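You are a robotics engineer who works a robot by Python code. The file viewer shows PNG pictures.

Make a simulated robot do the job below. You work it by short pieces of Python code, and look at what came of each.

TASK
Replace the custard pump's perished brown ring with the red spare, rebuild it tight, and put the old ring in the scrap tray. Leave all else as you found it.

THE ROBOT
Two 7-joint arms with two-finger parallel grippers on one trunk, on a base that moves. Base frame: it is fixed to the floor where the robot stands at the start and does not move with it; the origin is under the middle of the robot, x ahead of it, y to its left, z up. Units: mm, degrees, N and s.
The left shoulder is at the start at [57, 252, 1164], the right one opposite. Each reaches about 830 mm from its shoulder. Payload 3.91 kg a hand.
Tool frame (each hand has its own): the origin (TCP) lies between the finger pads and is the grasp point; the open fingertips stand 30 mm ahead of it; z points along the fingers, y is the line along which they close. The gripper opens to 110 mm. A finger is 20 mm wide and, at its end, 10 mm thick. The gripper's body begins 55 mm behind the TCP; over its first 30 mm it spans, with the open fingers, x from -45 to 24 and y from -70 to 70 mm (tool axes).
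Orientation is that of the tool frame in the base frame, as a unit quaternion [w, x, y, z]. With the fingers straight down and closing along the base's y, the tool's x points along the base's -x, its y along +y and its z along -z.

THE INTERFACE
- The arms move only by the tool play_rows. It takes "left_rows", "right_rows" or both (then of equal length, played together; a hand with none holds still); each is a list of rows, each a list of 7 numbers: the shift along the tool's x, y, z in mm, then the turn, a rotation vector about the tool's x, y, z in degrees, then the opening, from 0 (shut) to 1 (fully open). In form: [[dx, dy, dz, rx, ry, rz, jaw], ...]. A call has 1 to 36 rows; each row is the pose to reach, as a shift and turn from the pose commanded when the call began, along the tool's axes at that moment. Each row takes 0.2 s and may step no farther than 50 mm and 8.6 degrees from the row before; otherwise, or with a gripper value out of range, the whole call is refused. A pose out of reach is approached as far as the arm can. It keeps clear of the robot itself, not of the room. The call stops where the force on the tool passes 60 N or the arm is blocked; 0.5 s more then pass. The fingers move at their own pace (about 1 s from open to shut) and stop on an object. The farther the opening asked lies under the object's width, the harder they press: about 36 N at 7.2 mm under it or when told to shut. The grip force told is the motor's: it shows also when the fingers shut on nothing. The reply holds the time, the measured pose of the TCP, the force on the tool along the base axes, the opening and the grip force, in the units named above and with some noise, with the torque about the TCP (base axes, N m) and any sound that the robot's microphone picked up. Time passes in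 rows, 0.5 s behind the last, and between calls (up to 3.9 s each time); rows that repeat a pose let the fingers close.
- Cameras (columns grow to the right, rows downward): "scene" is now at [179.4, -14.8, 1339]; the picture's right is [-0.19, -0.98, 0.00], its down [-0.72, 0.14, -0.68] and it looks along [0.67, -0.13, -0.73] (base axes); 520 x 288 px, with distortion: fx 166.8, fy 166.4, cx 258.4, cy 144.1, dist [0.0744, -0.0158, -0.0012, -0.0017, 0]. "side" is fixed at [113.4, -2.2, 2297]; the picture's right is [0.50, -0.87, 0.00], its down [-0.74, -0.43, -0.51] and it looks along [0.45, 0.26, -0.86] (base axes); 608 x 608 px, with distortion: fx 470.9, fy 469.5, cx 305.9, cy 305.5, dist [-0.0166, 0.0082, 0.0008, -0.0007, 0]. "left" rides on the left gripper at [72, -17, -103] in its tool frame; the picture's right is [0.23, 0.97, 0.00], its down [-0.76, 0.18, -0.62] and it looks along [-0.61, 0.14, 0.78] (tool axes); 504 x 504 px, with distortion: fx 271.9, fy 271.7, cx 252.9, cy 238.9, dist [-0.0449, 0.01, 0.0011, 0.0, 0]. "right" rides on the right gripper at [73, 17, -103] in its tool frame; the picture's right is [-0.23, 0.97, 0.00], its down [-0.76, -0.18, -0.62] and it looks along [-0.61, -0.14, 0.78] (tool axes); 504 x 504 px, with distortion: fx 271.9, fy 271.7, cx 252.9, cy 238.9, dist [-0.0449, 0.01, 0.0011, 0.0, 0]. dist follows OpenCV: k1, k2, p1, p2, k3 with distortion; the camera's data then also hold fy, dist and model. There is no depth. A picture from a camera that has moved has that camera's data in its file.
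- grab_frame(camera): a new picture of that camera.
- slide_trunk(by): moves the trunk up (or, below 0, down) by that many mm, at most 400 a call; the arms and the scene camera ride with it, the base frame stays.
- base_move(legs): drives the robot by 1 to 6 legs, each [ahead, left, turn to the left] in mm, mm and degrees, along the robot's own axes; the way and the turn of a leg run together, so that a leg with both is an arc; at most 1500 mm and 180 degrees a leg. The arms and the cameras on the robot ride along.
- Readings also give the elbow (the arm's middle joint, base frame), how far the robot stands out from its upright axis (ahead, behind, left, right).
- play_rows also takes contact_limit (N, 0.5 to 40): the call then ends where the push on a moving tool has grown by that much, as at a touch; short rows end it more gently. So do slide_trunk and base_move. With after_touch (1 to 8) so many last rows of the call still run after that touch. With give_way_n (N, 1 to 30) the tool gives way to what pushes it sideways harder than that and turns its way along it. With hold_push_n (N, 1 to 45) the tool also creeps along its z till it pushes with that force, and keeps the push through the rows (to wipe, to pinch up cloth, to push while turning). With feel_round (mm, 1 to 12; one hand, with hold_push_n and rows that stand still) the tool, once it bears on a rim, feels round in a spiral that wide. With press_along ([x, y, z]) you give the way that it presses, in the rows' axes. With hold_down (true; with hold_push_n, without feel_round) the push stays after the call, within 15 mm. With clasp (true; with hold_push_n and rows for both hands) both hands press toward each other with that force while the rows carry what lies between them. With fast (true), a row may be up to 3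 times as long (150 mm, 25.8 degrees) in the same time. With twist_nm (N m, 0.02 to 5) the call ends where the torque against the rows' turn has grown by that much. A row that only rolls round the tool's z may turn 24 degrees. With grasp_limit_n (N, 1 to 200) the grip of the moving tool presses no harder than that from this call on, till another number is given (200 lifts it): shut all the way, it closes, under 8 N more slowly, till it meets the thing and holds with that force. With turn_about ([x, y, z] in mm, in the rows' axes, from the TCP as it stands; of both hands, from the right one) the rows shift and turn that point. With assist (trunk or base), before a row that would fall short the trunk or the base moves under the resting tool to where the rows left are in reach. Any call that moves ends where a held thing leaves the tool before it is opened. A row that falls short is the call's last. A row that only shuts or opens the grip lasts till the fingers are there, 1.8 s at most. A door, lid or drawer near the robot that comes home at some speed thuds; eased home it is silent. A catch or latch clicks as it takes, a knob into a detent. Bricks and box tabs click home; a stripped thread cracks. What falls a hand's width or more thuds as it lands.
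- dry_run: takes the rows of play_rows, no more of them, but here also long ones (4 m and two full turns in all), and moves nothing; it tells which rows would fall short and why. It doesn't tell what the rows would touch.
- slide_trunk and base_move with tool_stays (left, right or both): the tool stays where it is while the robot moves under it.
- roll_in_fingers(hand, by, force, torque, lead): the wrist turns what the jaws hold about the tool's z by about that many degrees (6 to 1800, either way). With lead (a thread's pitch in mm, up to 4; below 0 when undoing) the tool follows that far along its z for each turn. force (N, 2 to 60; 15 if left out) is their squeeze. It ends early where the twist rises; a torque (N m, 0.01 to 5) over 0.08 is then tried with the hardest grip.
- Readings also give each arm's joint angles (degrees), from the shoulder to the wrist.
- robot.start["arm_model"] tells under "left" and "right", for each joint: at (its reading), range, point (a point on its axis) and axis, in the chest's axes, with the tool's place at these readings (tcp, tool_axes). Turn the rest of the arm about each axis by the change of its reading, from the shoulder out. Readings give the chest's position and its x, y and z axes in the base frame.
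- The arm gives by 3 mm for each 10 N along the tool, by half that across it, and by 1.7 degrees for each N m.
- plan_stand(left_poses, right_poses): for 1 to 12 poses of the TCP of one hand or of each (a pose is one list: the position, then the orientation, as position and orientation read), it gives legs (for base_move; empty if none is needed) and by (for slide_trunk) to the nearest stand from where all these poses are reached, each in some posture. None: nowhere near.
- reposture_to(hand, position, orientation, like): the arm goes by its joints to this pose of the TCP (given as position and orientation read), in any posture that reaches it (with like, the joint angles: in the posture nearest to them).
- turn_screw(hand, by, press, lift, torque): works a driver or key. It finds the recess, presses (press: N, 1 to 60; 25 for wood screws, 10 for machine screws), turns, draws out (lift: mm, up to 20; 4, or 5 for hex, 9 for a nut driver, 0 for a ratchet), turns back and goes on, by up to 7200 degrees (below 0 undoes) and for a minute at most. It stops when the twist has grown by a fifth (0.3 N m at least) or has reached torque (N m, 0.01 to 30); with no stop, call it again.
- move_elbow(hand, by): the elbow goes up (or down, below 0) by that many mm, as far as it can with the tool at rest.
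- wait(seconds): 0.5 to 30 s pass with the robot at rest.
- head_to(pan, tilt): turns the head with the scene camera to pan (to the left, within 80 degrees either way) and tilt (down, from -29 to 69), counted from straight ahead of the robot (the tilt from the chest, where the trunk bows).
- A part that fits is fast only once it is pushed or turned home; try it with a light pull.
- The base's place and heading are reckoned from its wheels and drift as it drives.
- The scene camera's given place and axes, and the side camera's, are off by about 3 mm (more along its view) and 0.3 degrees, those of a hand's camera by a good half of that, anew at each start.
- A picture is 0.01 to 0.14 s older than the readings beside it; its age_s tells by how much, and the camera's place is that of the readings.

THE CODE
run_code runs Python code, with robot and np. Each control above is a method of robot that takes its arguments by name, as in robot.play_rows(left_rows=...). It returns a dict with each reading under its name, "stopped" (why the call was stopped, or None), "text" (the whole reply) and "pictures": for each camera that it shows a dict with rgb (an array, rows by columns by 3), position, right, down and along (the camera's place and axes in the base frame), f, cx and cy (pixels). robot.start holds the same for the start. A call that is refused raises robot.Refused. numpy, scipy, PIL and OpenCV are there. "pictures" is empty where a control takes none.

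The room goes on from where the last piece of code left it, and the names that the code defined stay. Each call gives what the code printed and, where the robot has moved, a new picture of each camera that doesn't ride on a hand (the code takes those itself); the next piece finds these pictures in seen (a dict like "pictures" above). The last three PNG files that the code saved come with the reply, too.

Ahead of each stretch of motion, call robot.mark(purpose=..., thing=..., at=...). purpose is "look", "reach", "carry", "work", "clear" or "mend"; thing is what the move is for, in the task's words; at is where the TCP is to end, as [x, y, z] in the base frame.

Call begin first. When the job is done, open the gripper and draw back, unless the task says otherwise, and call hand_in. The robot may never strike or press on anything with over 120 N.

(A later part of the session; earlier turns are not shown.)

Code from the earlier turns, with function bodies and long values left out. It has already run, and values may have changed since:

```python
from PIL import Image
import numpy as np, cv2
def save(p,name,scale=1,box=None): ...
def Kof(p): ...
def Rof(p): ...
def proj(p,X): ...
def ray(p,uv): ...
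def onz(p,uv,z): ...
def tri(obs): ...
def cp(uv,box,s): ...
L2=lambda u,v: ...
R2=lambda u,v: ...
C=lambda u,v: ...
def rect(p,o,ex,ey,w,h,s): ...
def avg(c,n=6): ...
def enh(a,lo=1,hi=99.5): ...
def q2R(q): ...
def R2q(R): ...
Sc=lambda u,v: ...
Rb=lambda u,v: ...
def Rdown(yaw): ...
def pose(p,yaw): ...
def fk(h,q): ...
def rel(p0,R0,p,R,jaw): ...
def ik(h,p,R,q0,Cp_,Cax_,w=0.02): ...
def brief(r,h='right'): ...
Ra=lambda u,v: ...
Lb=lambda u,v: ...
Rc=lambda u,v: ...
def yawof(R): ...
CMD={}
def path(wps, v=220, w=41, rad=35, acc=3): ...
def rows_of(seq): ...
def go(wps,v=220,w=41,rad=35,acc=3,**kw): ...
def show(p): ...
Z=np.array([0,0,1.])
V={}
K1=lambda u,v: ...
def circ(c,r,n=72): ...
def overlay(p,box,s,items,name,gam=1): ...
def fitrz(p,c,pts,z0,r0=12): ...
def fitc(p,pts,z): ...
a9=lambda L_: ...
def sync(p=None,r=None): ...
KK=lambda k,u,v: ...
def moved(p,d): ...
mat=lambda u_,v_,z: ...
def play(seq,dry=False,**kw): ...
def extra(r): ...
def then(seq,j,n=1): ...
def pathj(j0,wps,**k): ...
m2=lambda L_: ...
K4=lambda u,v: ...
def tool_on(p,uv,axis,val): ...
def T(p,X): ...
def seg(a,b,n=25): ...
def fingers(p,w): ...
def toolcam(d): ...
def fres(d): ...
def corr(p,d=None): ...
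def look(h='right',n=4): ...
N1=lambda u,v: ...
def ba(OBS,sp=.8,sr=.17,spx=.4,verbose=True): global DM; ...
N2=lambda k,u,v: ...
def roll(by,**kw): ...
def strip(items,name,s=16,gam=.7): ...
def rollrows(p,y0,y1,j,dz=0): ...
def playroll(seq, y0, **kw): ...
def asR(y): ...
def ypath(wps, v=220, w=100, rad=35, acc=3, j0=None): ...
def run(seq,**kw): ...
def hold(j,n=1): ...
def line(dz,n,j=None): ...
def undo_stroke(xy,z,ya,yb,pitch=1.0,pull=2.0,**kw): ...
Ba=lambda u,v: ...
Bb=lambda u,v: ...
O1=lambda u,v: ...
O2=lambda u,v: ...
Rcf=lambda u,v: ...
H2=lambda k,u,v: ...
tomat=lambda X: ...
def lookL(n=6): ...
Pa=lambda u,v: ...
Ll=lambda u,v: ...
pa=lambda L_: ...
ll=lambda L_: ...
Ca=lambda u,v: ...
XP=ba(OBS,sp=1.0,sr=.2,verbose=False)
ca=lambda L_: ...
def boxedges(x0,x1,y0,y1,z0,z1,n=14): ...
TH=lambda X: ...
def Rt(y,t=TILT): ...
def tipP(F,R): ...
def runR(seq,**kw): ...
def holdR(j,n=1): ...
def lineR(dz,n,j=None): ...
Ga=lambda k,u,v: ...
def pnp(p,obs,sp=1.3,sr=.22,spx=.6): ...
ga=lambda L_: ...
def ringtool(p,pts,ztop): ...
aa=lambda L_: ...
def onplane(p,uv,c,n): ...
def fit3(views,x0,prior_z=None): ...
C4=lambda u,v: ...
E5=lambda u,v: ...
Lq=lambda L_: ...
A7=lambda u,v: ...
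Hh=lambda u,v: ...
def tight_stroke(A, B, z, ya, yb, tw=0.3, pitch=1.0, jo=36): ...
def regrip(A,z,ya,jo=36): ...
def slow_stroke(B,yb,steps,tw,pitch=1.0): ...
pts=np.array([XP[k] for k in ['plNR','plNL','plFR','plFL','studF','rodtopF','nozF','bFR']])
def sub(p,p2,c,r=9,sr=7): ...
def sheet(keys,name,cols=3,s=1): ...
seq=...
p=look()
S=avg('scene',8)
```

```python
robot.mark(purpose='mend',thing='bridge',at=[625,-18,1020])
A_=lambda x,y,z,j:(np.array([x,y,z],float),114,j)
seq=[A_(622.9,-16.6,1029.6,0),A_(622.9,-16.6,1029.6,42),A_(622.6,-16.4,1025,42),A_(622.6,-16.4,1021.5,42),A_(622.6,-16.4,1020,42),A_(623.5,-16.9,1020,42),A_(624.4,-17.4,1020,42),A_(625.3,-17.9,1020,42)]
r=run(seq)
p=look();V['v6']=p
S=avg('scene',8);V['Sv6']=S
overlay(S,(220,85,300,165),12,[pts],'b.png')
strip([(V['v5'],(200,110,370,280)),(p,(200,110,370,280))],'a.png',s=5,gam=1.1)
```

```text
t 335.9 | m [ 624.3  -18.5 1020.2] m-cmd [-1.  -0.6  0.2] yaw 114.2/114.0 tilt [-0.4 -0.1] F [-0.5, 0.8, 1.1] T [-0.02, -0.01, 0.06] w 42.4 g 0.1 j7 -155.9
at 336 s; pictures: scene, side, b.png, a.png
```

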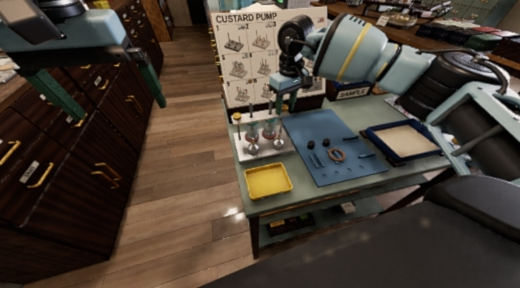

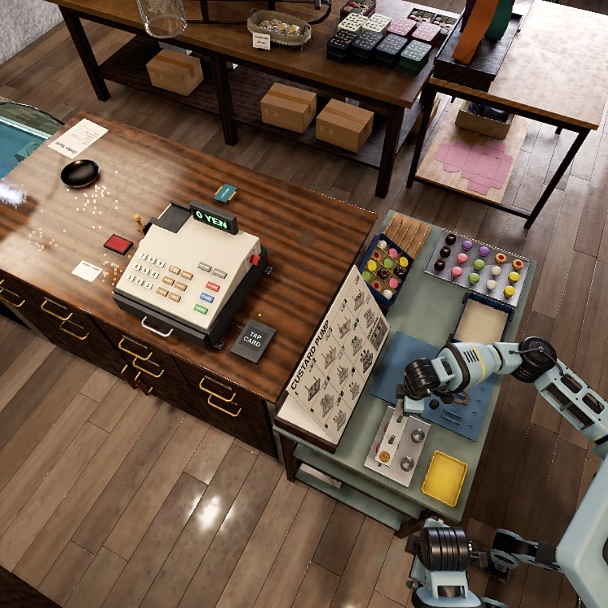

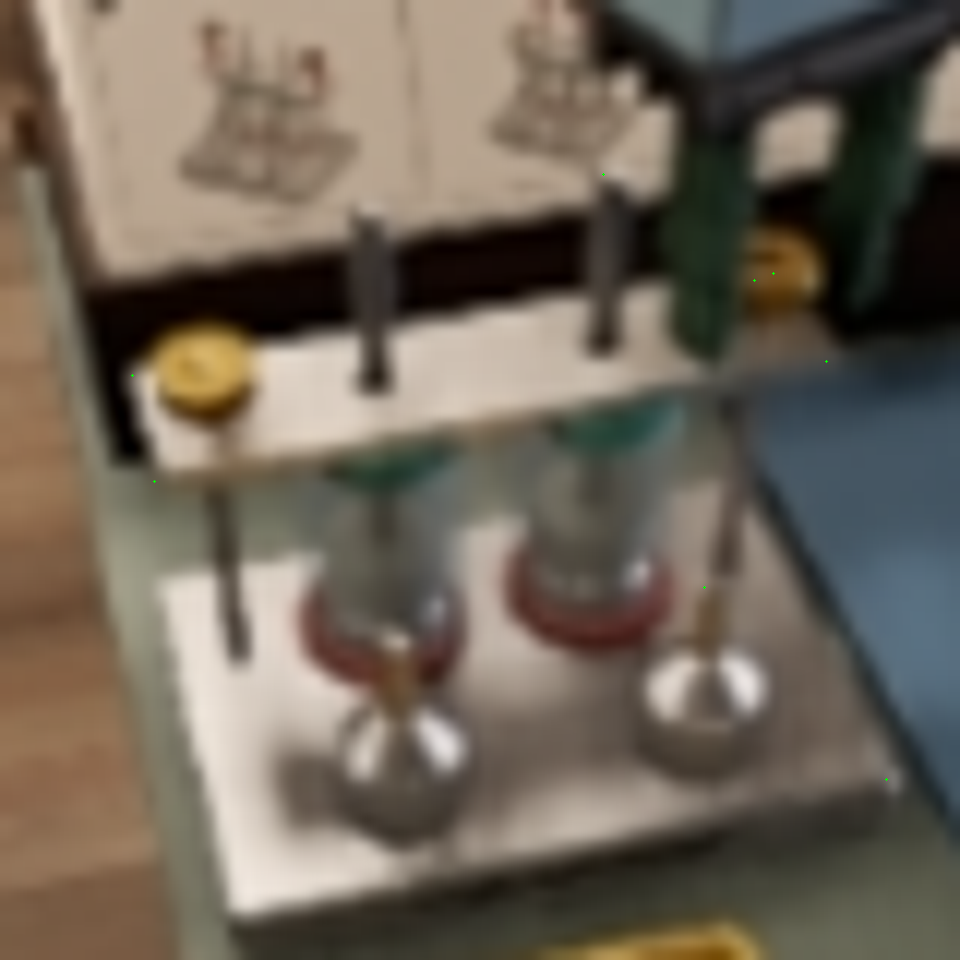

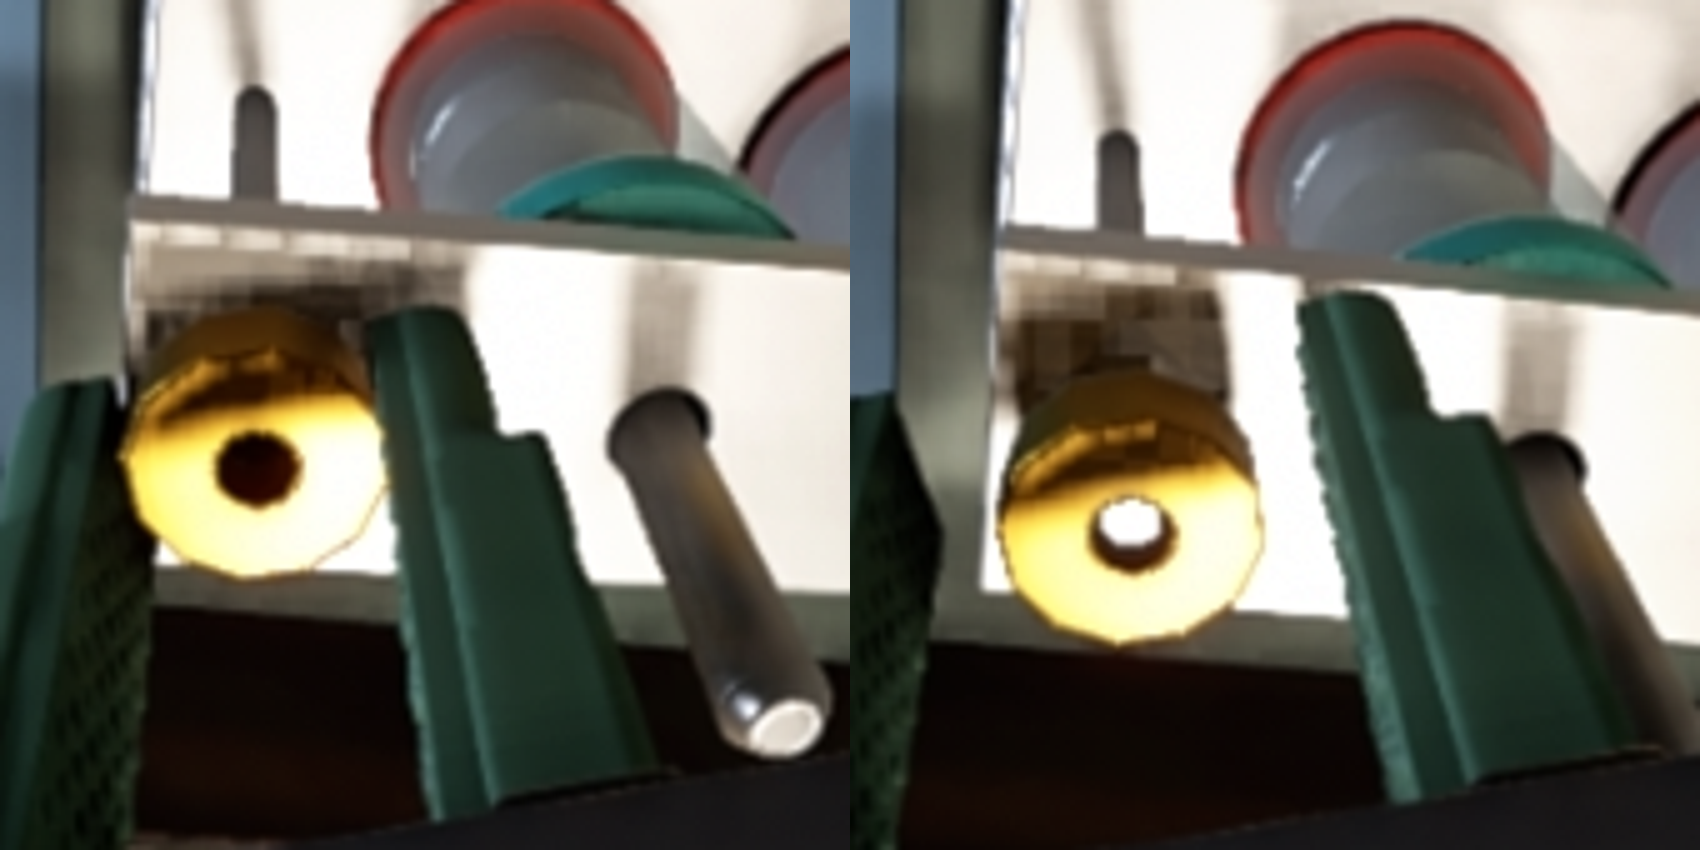

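```python
p=V['v6']
uv=cp((1133-850,535),(200,110),5)
wpx=(1265-1002)/5
for z in (12,13,14,15,16):
    n=tool_on(p,uv,2,z); a=tool_on(p,(uv[0]-wpx/2,uv[1]),2,z); b=tool_on(p,(uv[0]+wpx/2,uv[1]),2,z)
    print(z,n.round(2),np.linalg.norm(a-b).round(2),(CMD['p']+CMD['R']@n).round(1))
p5=V['v5'];uv5=cp((258,467),(200,110),5)
a=tool_on(p5,(uv5[0]-(388-125)/10,uv5[1]),2,21); b=tool_on(p5,(uv5[0]+(388-125)/10,uv5[1]),2,21);print(np.linalg.norm(a-b))
q=pnp(p,{'footF':cp((1118-850,148),(200,110),5)})
print(onz(q,cp((1131-850,522),(200,110),5),1003.7))
```

```text
12 [-2.69  1.78 12.  ] 26.52 [ 622.6  -16.2 1008. ]
13 [-3.35  1.64 13.  ] 26.75 [ 622.4  -15.5 1007. ]
14 [-4.01  1.5  14.  ] 26.99 [ 622.3  -14.9 1006. ]
15 [-4.66  1.37 15.  ] 27.22 [ 622.2  -14.2 1005. ]
16 [-5.32  1.23 16.  ] 27.45 [ 622.   -13.5 1004. ]
27.59241036400359
pnp shift [-0.09  0.87  0.29  0.06  0.01 -0.  ] res [-0.   0.3] TCP [ 623.5  -18.  1021. ] minus cmd [-1.8 -0.1  1. ] tip [623.3 -18.  991. ]
[ 620.39725582  -14.33687758 1003.7       ]
at 336 s; pictures: none, as the robot has not moved
```

```python
robot.mark(purpose='reach',thing='right brass nut',at=[622.4,-15,1024.5])
seq=[A_(623.6,-16.3,1022.5,38),A_(622.4,-15.0,1024.5,33),A_(622.4,-15.0,1024.5,0)]
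r=run(seq)
p=r['c'];V['v7']=p
strip([(V['t6'],(200,140,310,260)),(p,(200,140,310,260))],'a.png',s=8,gam=1.1)
```

```text
t 337.0 | m [ 621.8  -14.8 1025. ] m-cmd [-0.6  0.2  0.5] yaw 114.1/114.0 tilt [-0.36 -0.12] F [0.1, 0.6, 0.6] T [0.0, -0.01, 0.01] w 26.3 g 36.3 j7 -156.3
at 337 s; pictures: scene, side, a.png
```

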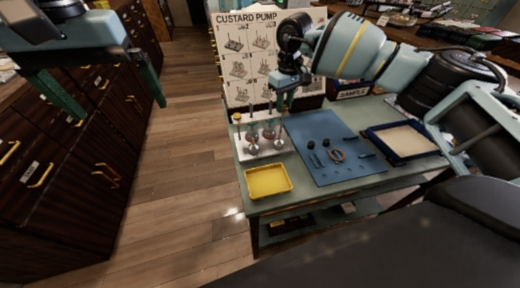

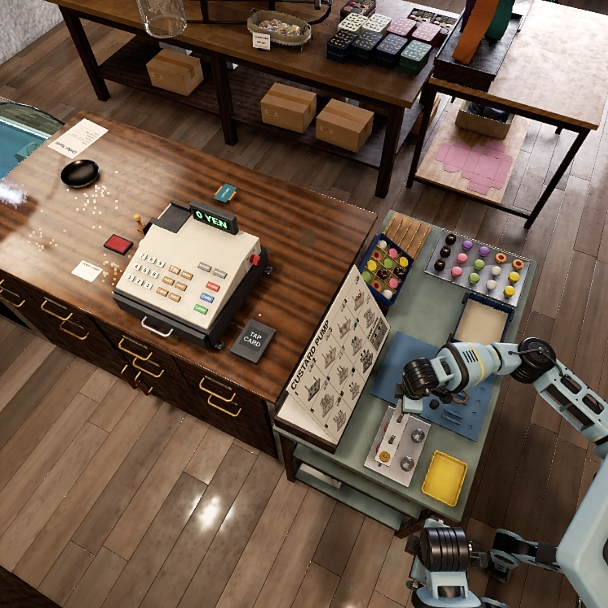

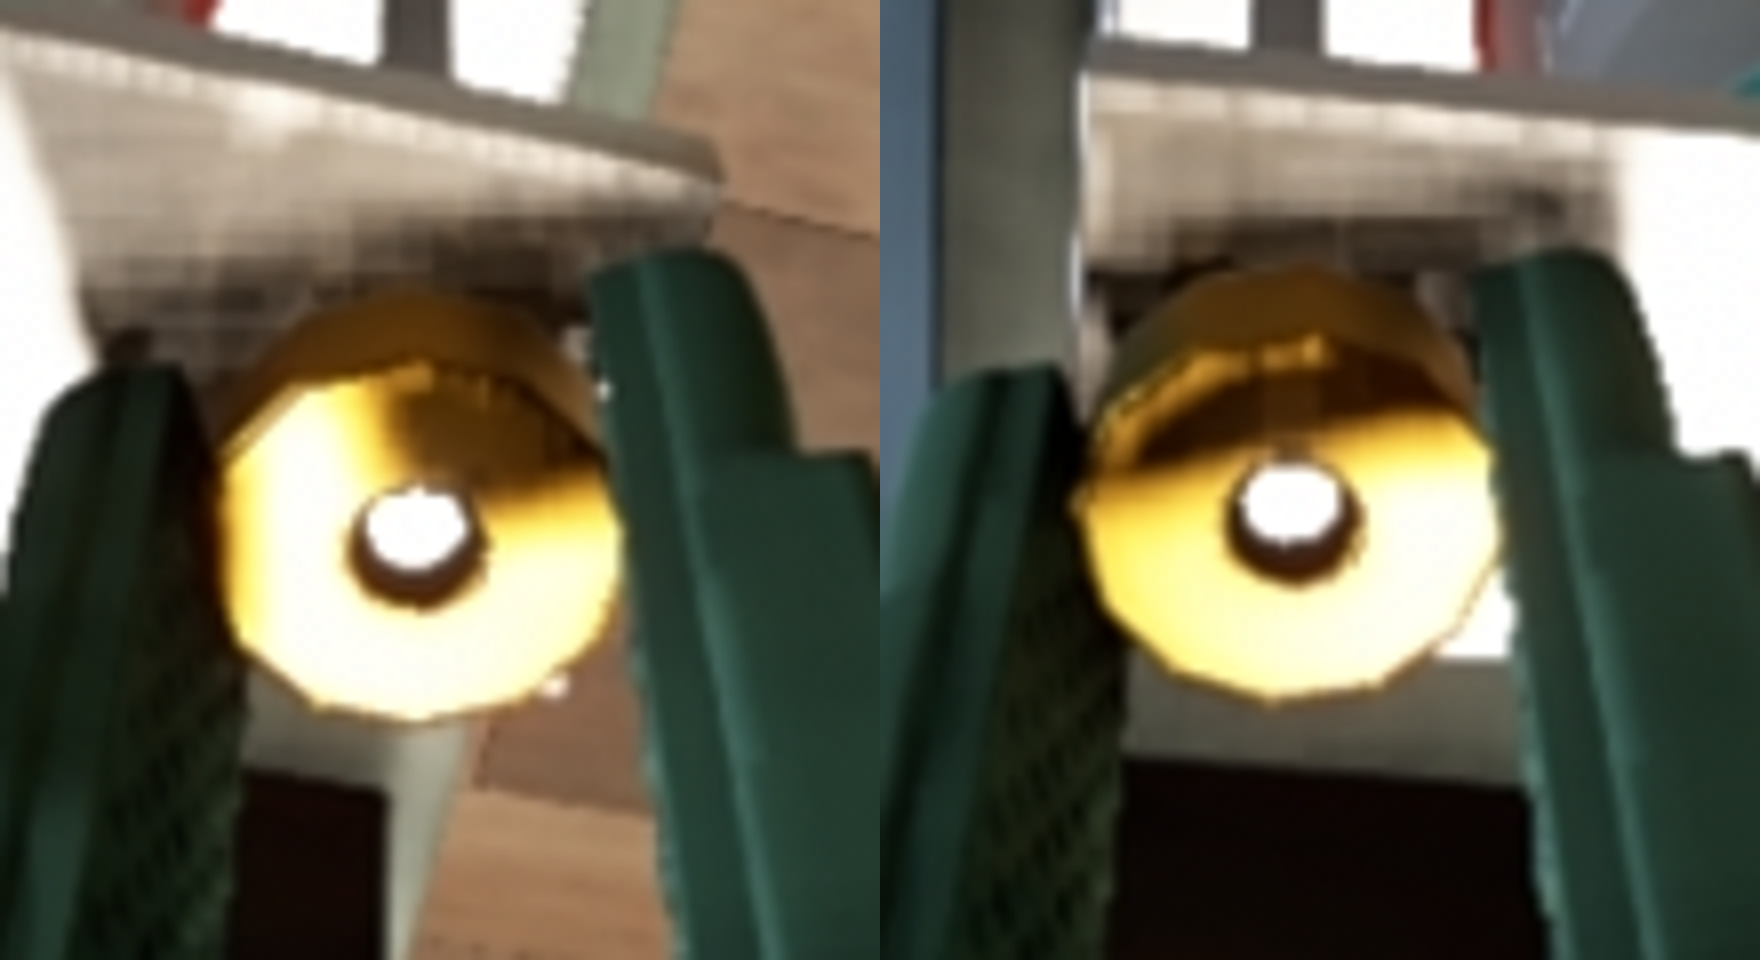

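```python
robot.mark(purpose='work',thing='right brass nut',at=[622.4,-15,1020.5])
A=CMD['p'].copy();B=A+np.array([-.1,.6,-.8])
seq=[(A+(B-A)*(114-y)/285-Z*1.6*min(1,(i+1)/3),y,0) for i,(_,y,_) in enumerate(rollrows(A,114,-171,0))]
r=run(seq,twist_nm=.25);V['w0']=r['c']
assert not r['stopped'] and np.hypot(*r['right_contact_force'][:2])<8
for k in (1,2):
    r0,r=tight_stroke((622.4,-15.0),(622.3,-14.4),1024.2-.8*k,114,-171,tw=.2)
    V['w%d'%k]=r['c'];V['w%da'%k]=r0['c']
    if r['stopped'] or np.hypot(*r['right_contact_force'][:2])>8: break
strip([(V['w0'],(215,165,290,240)),(V['w1a'],(215,165,290,240)),(r0['c'],(215,165,290,240)),(r['c'],(215,165,290,240))],'a.png',s=6,gam=1.0)
```

```text
t 340.0 | m [ 620.8  -16.9 1023.2] m-cmd [-1.5 -2.5  1.1] yaw -170.6/-171.0 tilt [-0.04 -0.48] F [2.9, -4.4, 5.1] T [-0.07, 0.0, 0.04] w 26.2 g 36.3 j7 128.4
t 344.8 | m [ 621.5  -14.2 1022.9] m-cmd [-0.9  0.8 -0.5] yaw 114.2/114.0 tilt [-0.08 -0.28] F [1.0, 0.9, 0.9] T [0.04, -0.03, 0.02] w 26.8 g 36.4 j7 -156.4
t 347.8 | m [ 620.5  -16.3 1021.1] m-cmd [-1.8 -1.9 -1.5] yaw -170.7/-171.0 tilt [-0.24 -0.2 ] F [-1.2, -3.6, 0.5] T [0.08, 0.17, 0.02] w 26.8 g 35.7 j7 128.5
t 352.1 | m [ 622.1  -15.2 1021.7] m-cmd [-0.3 -0.2 -0.9] yaw 114.5/114.0 tilt [-0.04 -0.32] F [0.9, 0.4, 0.6] T [0.04, -0.05, 0.01] w 26.3 g 36.4 j7 -156.6
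t 355.1 | m [ 621.3  -16.4 1019.9] m-cmd [-1.  -2.  -1.9] yaw -170.8/-171.0 tilt [-0.15 -0.04] F [-0.2, -2.9, 0.2] T [0.01, 0.0, 0.03] w 26.3 g 36.1 j7 128.7
at 355 s; pictures: scene, side, a.png
```

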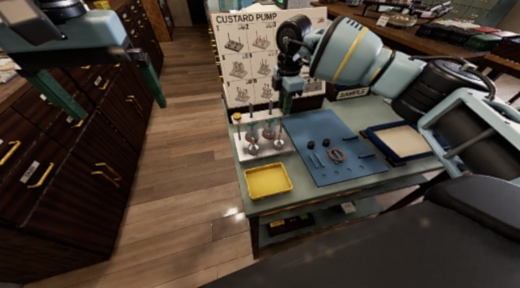

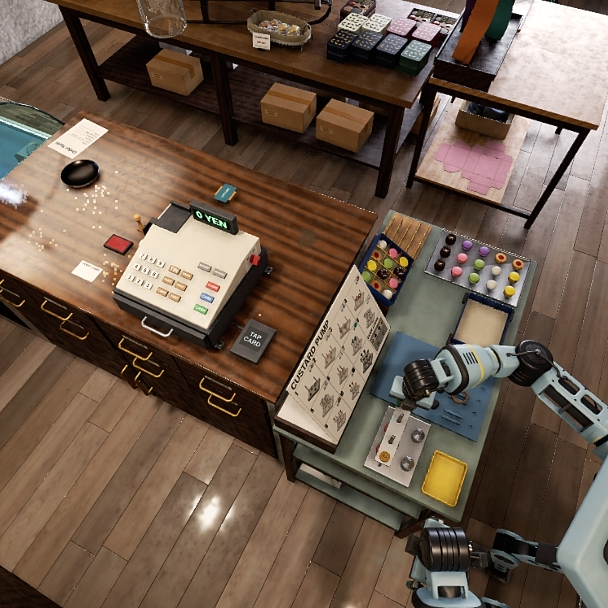

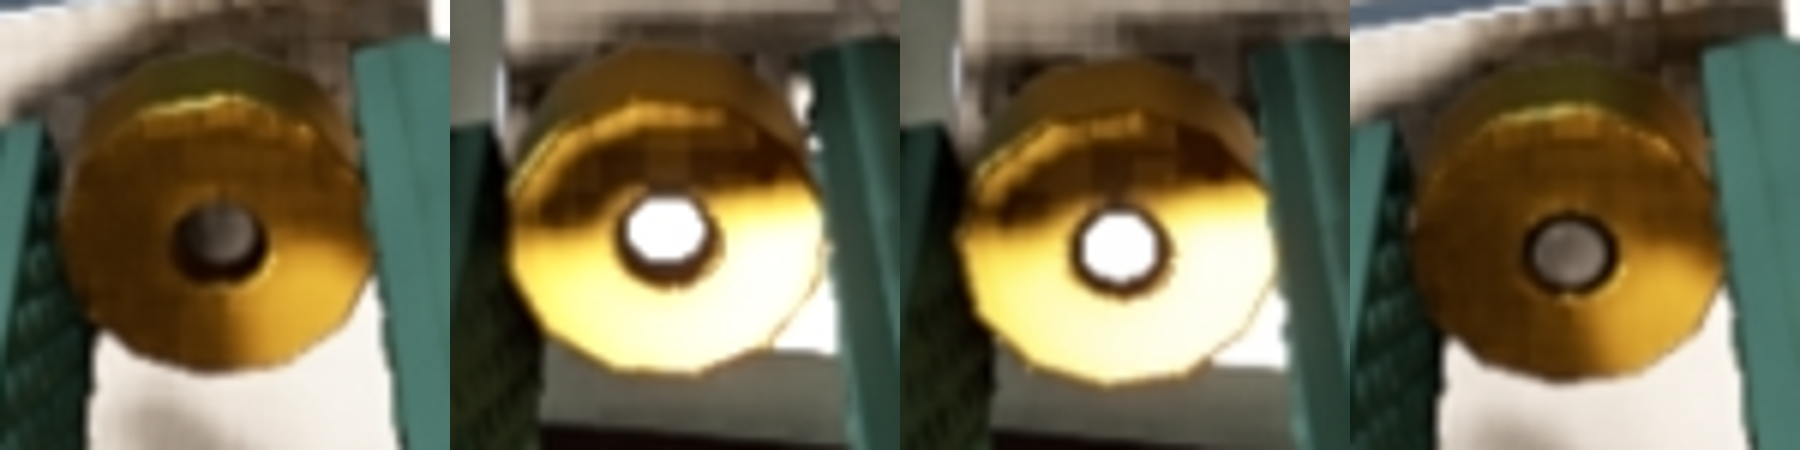

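```python
for k in (3,4):
    r0,r=tight_stroke((622.5,-15.0),(622.3,-14.8),1022.4-.4*(k-3),114,-171,tw=.15)
    V['w%d'%k]=r['c'];V['w%da'%k]=r0['c']
    if r['stopped']: break
for k in ['n2','n3','n4','n5']: print(k,V[k]['tp'].round(1),round(yawof(V[k]['tR']),1))
strip([(V['w3'],(225,180,280,235)),(r['c'],(225,180,280,235)),(V['u3'],(225,180,280,235))],'a.png',s=11,gam=.8)
S=avg('scene',8);V['Sw4']=S
overlay(S,(220,85,300,165),12,[pts],'b.png')
```

```text
t 359.1 | m [ 621.7  -14.7 1021.4] m-cmd [-0.8  0.3 -1. ] yaw 114.3/114.0 tilt [-0.36 -0.27] F [-0.2, -0.7, 0.3] T [-0.03, 0.05, 0.01] w 26.7 g 35.8 j7 -156.6
t 362.1 | m [ 621.3  -16.9 1020.1] m-cmd [-1.  -2.1 -1.5] yaw -171.0/-171.0 tilt [-0.26  0.01] F [-0.2, -3.0, 0.3] T [0.06, -0.01, 0.05] w 26.7 g 35.8 j7 129.0
t 366.0 | m [ 621.7  -14.8 1020.9] m-cmd [-0.8  0.2 -1.1] yaw 114.5/114.0 tilt [-0.1  -0.13] F [-1.9, -0.7, -0.1] T [-0.05, 0.04, 0.02] w 26.3 g 36.2 j7 -156.8
t 369.0 | m [ 621.4  -16.  1019.6] m-cmd [-0.9 -1.2 -1.6] yaw -170.6/-171.0 tilt [-0.14 -0.41] F [0.2, -6.6, 0.5] T [0.0, -0.01, 0.09] w 26.2 g 36.3 j7 128.4
n2 [ 623.7  -16.6 1021.2] 4.6
n3 [ 624.3  -15.2 1021.1] 8.8
n4 [ 620.9  -16.  1019.4] 4.4
n5 [ 621.8  -15.5 1023.5] 4.9
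at 369 s; pictures: scene, side, a.png, b.png
```

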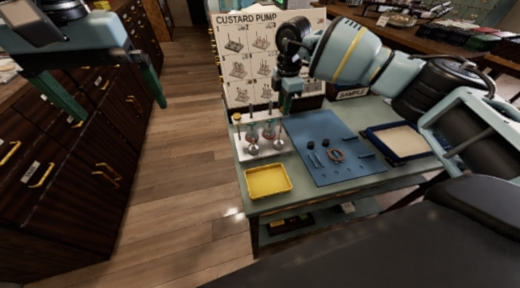

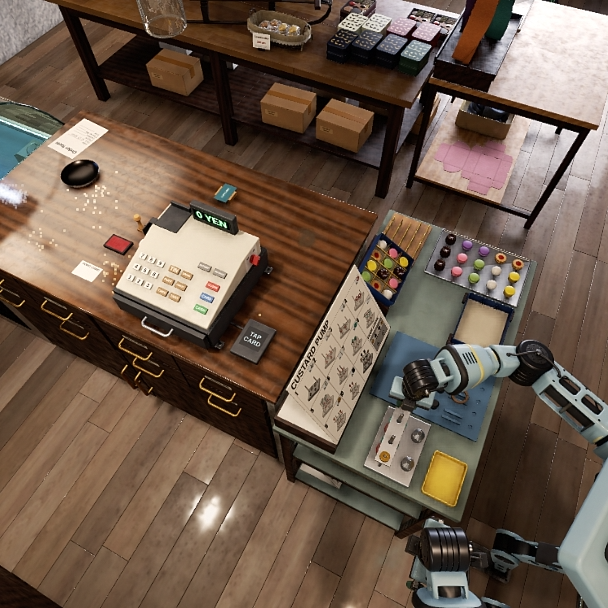

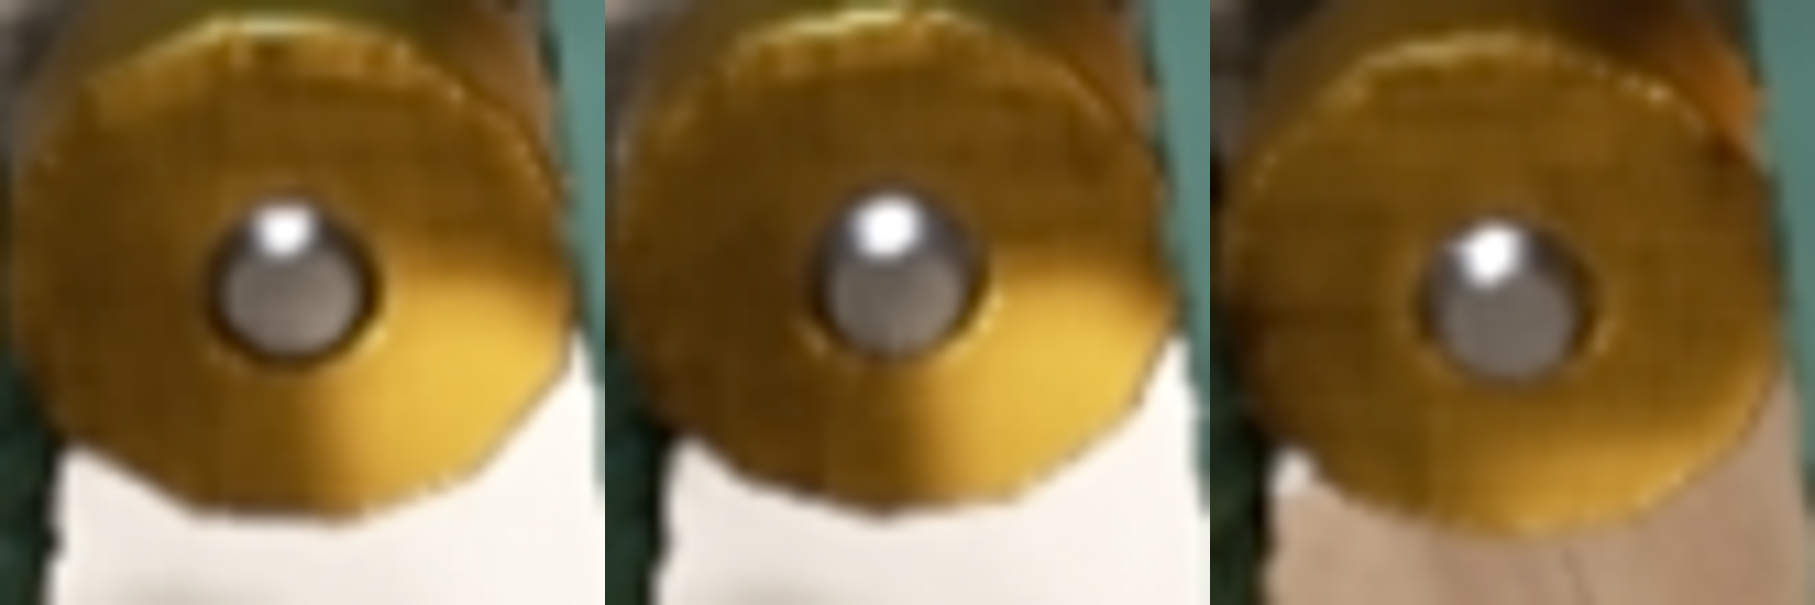

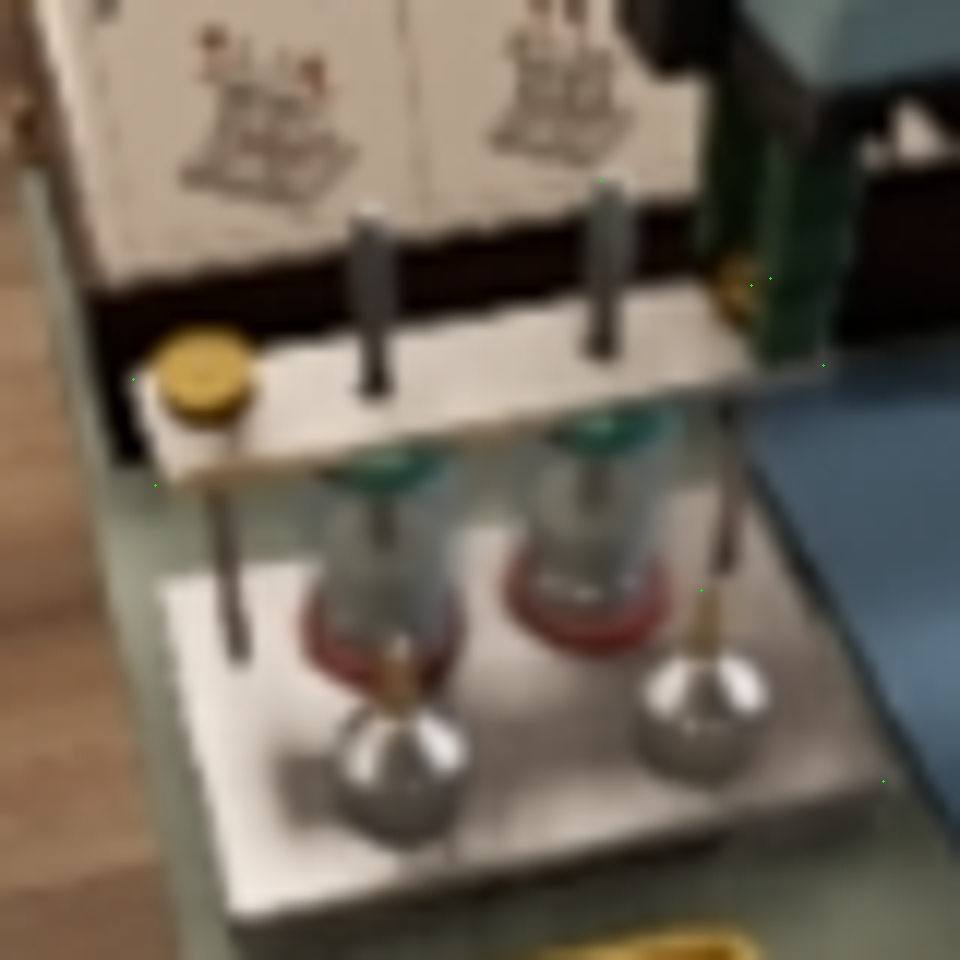

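```python
r0=regrip((622.6,-15.3),1021.8,9);V['w5a']=r0['c']
r=slow_stroke((622.3,-15.3),-171,[3]+[5]*35,.25)
V['w5']=r['c']
strip([(V['n3'],(228,180,283,235)),(r0['c'],(225,180,280,235)),(r['c'],(225,180,280,235))],'a.png',s=11,gam=.8)
S=avg('scene',8);V['Sw5']=S
overlay(S,(220,85,300,165),12,[pts],'b.png')
L=lookL();V['Lw5']=L
strip([(V['k1L'],(0,110,110,220)),(L,(0,110,110,220))],'c.png',s=8,gam=.8)
```

```text
t 372.5 | m [ 623.   -16.1 1020.4] m-cmd [ 0.4 -0.8 -1.4] yaw 9.4/9.0 tilt [-0.02 -0.3 ] F [1.4, 0.4, -0.1] T [-0.05, -0.05, 0.01] w 26.2 g 36.3 j7 -51.7
t 377.6 | m [ 622.7  -16.7 1020.2] m-cmd [ 0.2 -1.4 -1.4] yaw -48.5/-48.5 tilt [-0.15 -0.12] F [-0.5, -1.1, 0.1] T [0.07, -0.15, -0.12] w 26.3 g 36.2 j7 6.5
   > stopped in row 13 (right hand): the torque grew by the amount asked; the commanded pose is now the measured one
at 378 s; pictures: scene, side, a.png, b.png, c.png
```

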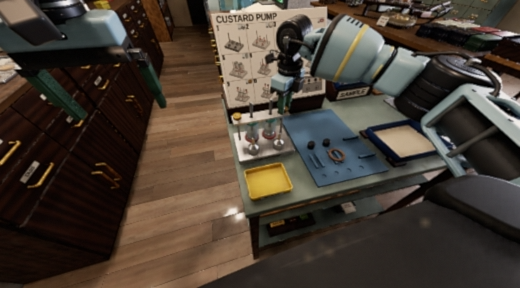

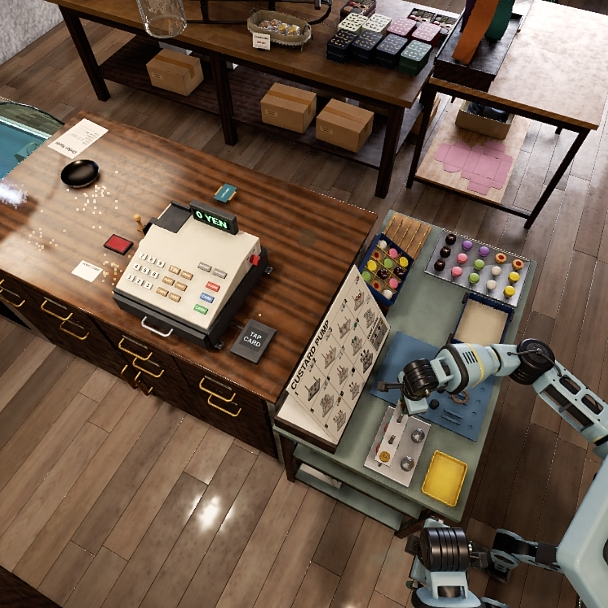

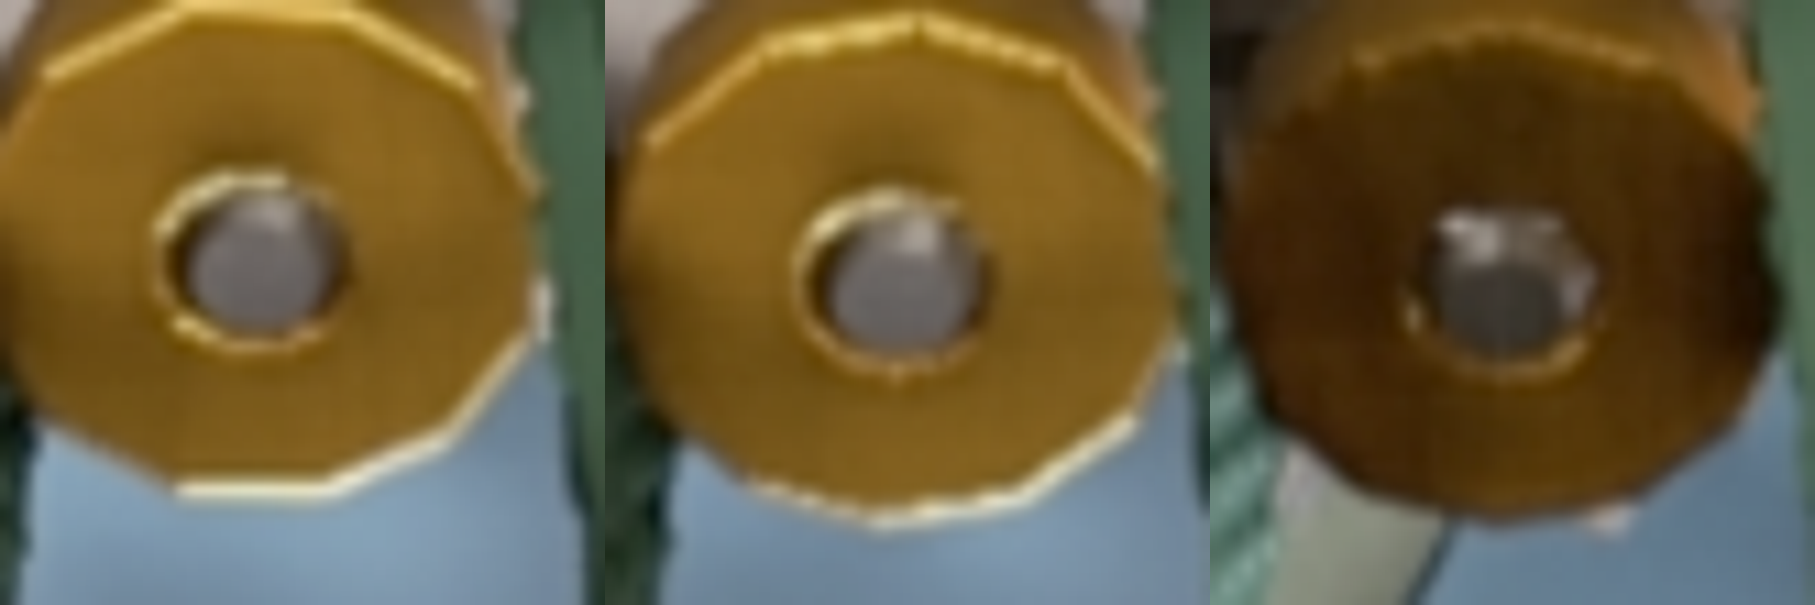

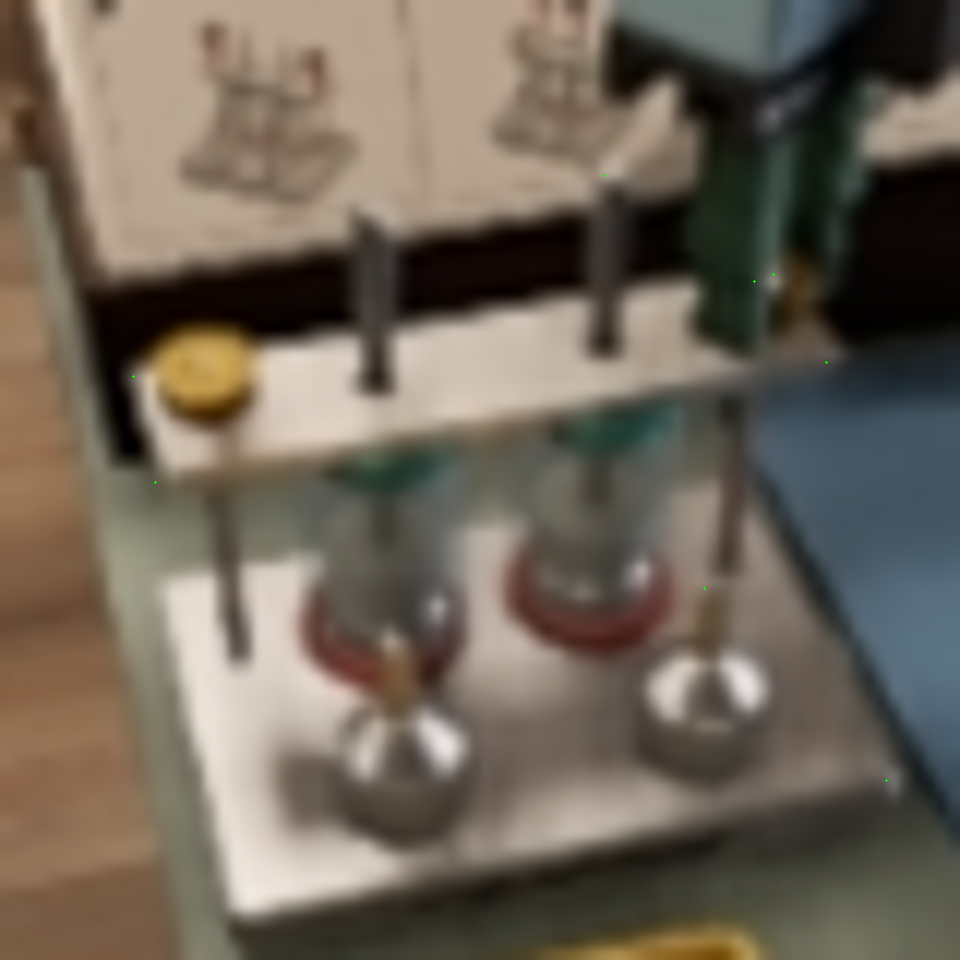

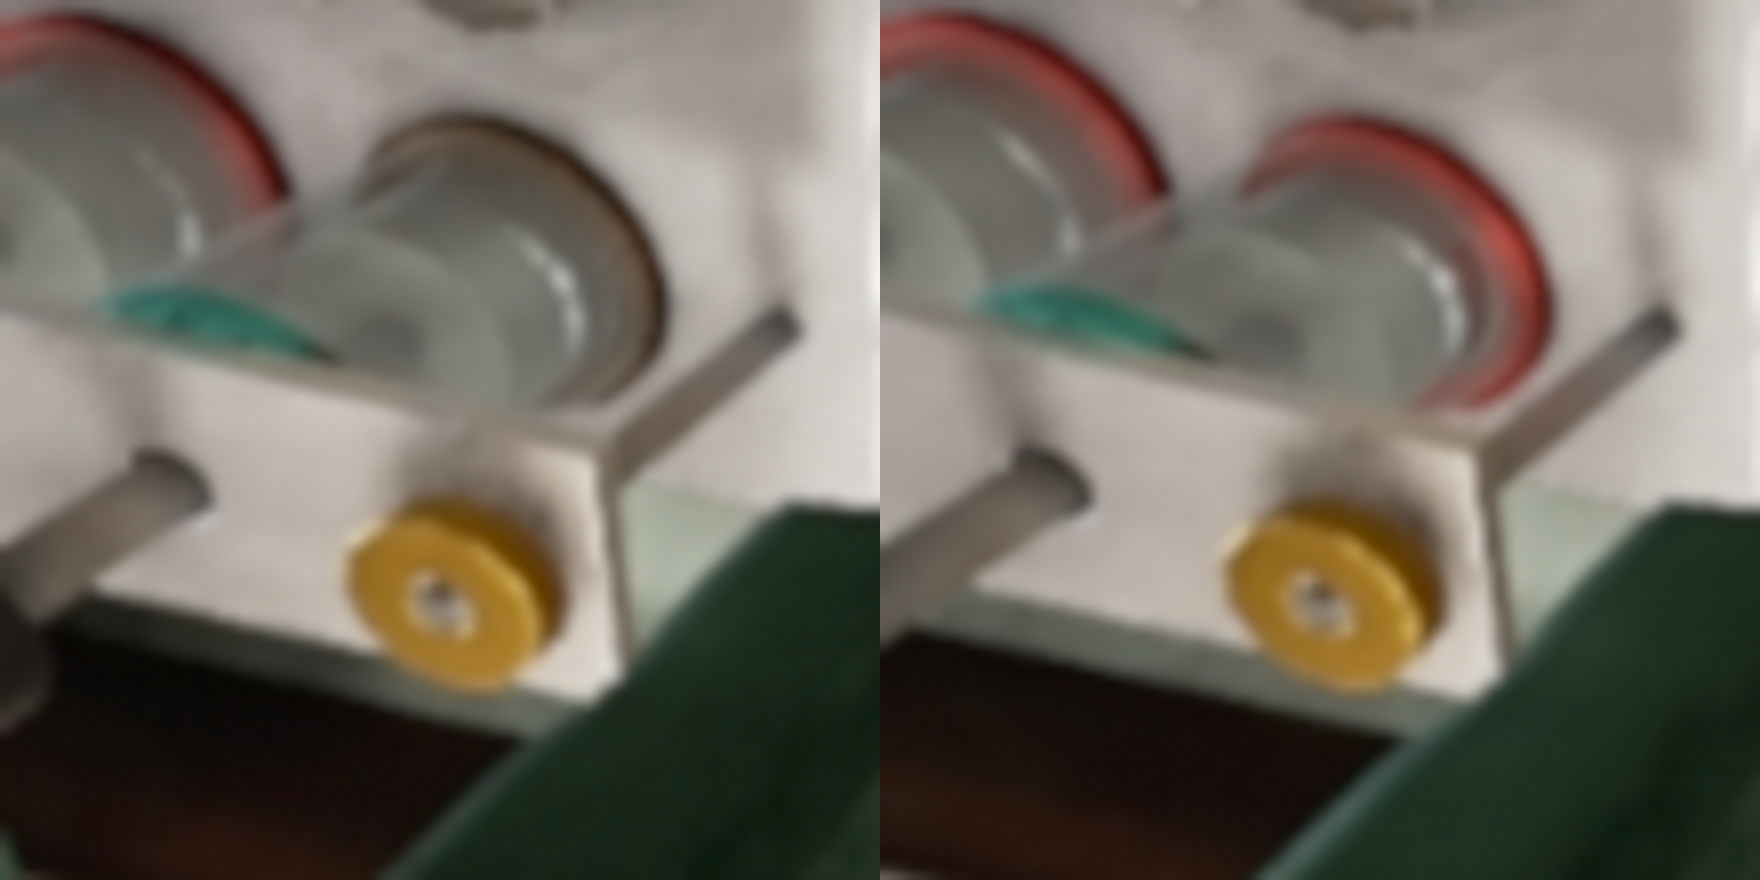

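```python
Ts=[];Ps=[];Fs=[];Ys=[]
for i in range(12):
    g=robot.grab_frame(camera='right')
    if 'right_torque' in g: Ts.append(g['right_torque']);Ps.append(g['right_position']);Fs.append(g['right_contact_force'])
print(g.keys()); print(np.mean(Ts,0) if Ts else None,np.std(Ts,0) if Ts else None,np.mean(Ps,0) if Ps else None,np.std(Ps,0) if Ps else None,np.mean(Fs,0) if Fs else None)
c=look(n=12);print(c['tp'],yawof(c['tR']),CMD)
```

```text
dict_keys(['stopped', 'text', 'taken', 'pictures'])
None None None None None
[ 623.08912313  -16.45525699 1020.4417074 ] -48.459027892129576 {'p': array([ 622.50416667,  -15.3       , 1021.64027778]), 'R': array([[-0.66262005,  0.74895572,  0.        ],
       [ 0.74895572,  0.66262005,  0.        ],
       [ 0.        ,  0.        , -1.        ]]), 'j': 0, 'y': np.float64(-48.5)}
at 378 s; pictures: none, as the robot has not moved
```

```python
CMD['p']=np.array([622.9,-16.3,1020.5])
p0=CMD['p'].copy()
seq=[(p0,CMD['y']-2.5*(i+1),0) for i in range(10)]
r=run(seq,twist_nm=.45)
V['w6']=r['c']
strip([(V['w5'],(215,170,290,245)),(r['c'],(215,170,290,245))],'a.png',s=11,gam=.6)
```

```text
t 381.4 | m [ 623.4  -15.8 1020. ] m-cmd [ 0.5  0.5 -0.5] yaw -72.5/-73.5 tilt [ 0.2  -0.03] F [3.4, -0.1, -0.6] T [0.0, -0.02, 0.45] w 26.2 g 36.0 j7 30.4
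at 381 s; pictures: scene, side, a.png
```

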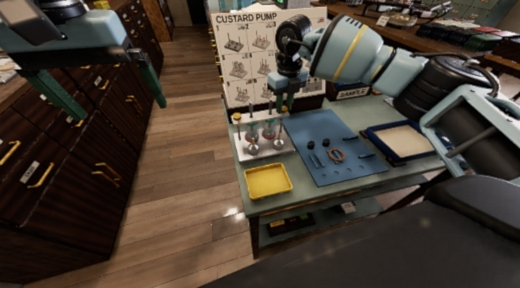

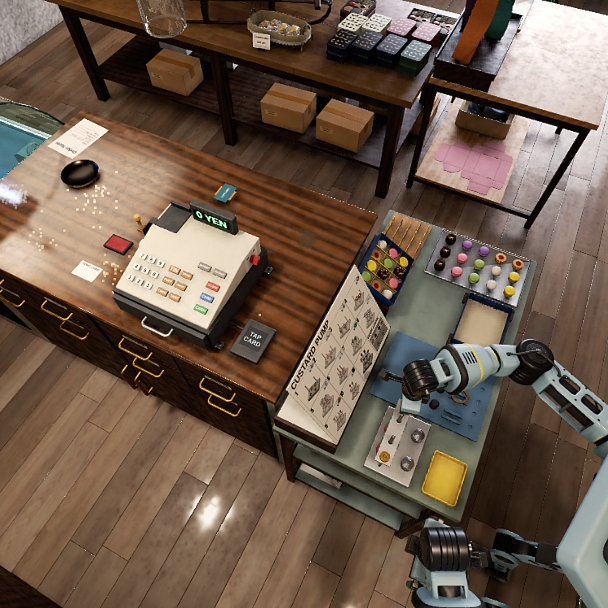

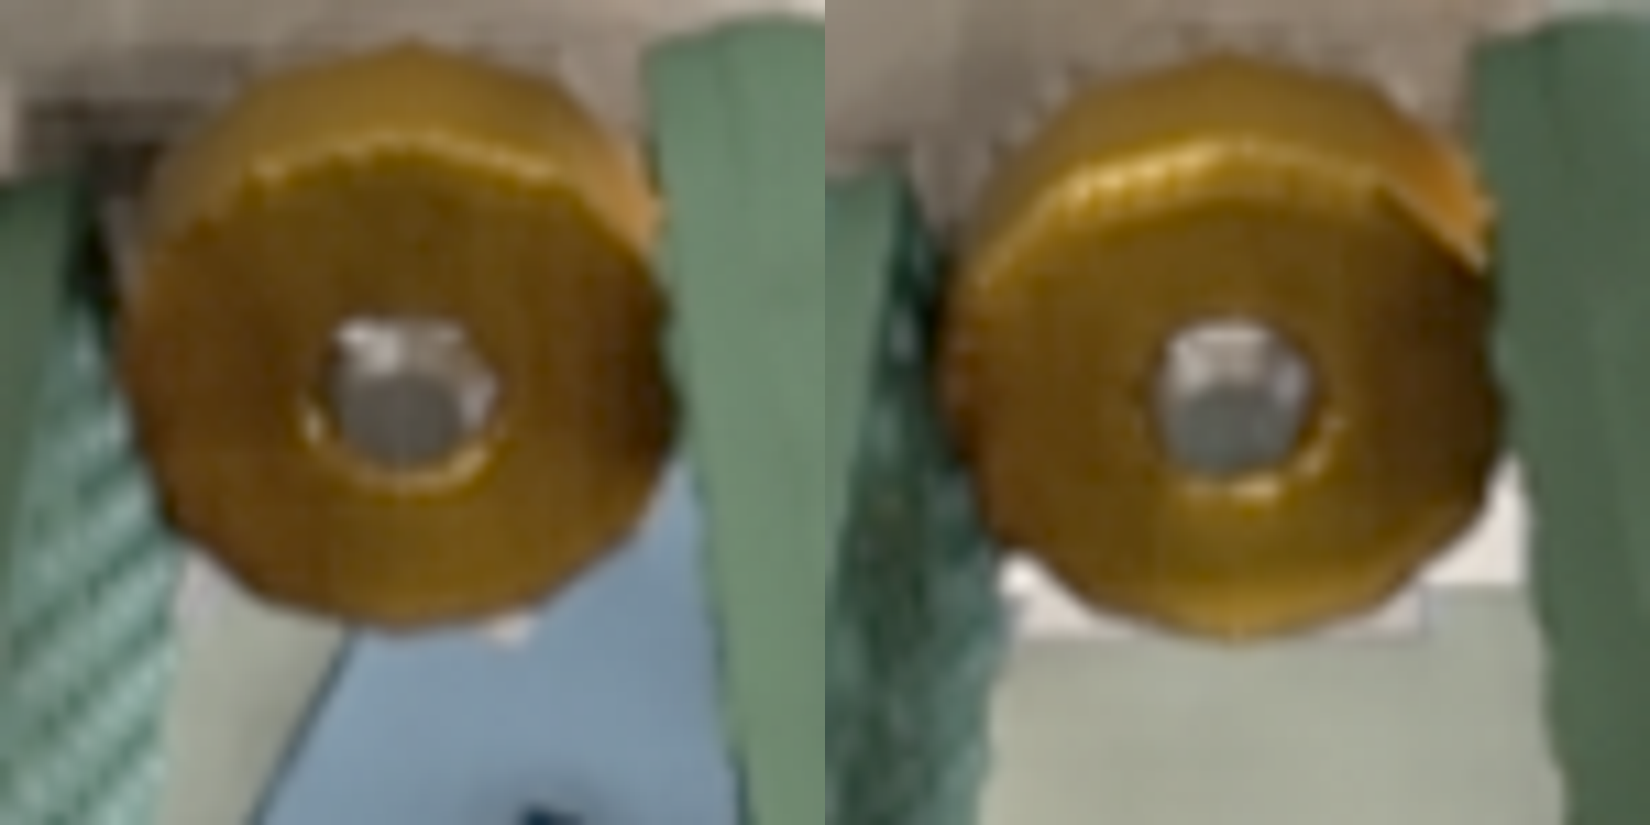

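```python
robot.mark(purpose='reach',thing='left brass nut',at=[462.7,-29.8,1021])
p0=CMD['p'].copy()
seq=hold(38)+ypath([((p0[0],p0[1],1088),-52,38),((462.7,-29.8,1088),42,38),((462.7,-29.8,1021),60,38)],rad=25,w=42,j0=38)
print(np.array([[*s[0],s[1]] for s in seq]).round(0))
r=run(seq);p=r['c'];V['x1']=p
strip([(p,(200,140,310,260))],'a.png',s=8,gam=.9)
```

```text
[[ 623.  -16. 1020.  -74.]
 [ 623.  -16. 1029.  -71.]
 [ 623.  -16. 1047.  -65.]
 [ 622.  -16. 1071.  -57.]
 [ 614.  -17. 1084.  -48.]
 [ 603.  -18. 1088.  -40.]
 [ 588.  -19. 1088.  -32.]
 [ 574.  -20. 1088.  -23.]
 [ 560.  -22. 1088.  -15.]
 [ 546.  -23. 1088.   -7.]
 [ 532.  -24. 1088.    2.]
 [ 517.  -25. 1088.   10.]
 [ 503.  -26. 1088.   18.]
 [ 489.  -28. 1088.   27.]
 [ 476.  -29. 1086.   35.]
 [ 466.  -30. 1077.   43.]
 [ 463.  -30. 1052.   52.]
 [ 463.  -30. 1031.   57.]
 [ 463.  -30. 1021.   60.]]
t 385.9 | m [ 462.4  -30.6 1020.1] m-cmd [-0.3 -0.8 -0.9] yaw 60.3/60.0 tilt [-0.23 -0.17] F [-0.3, 0.1, 0.5] T [0.02, 0.02, -0.03] w 38.2 g 0.2 j7 -92.1
at 386 s; pictures: scene, side, a.png
```

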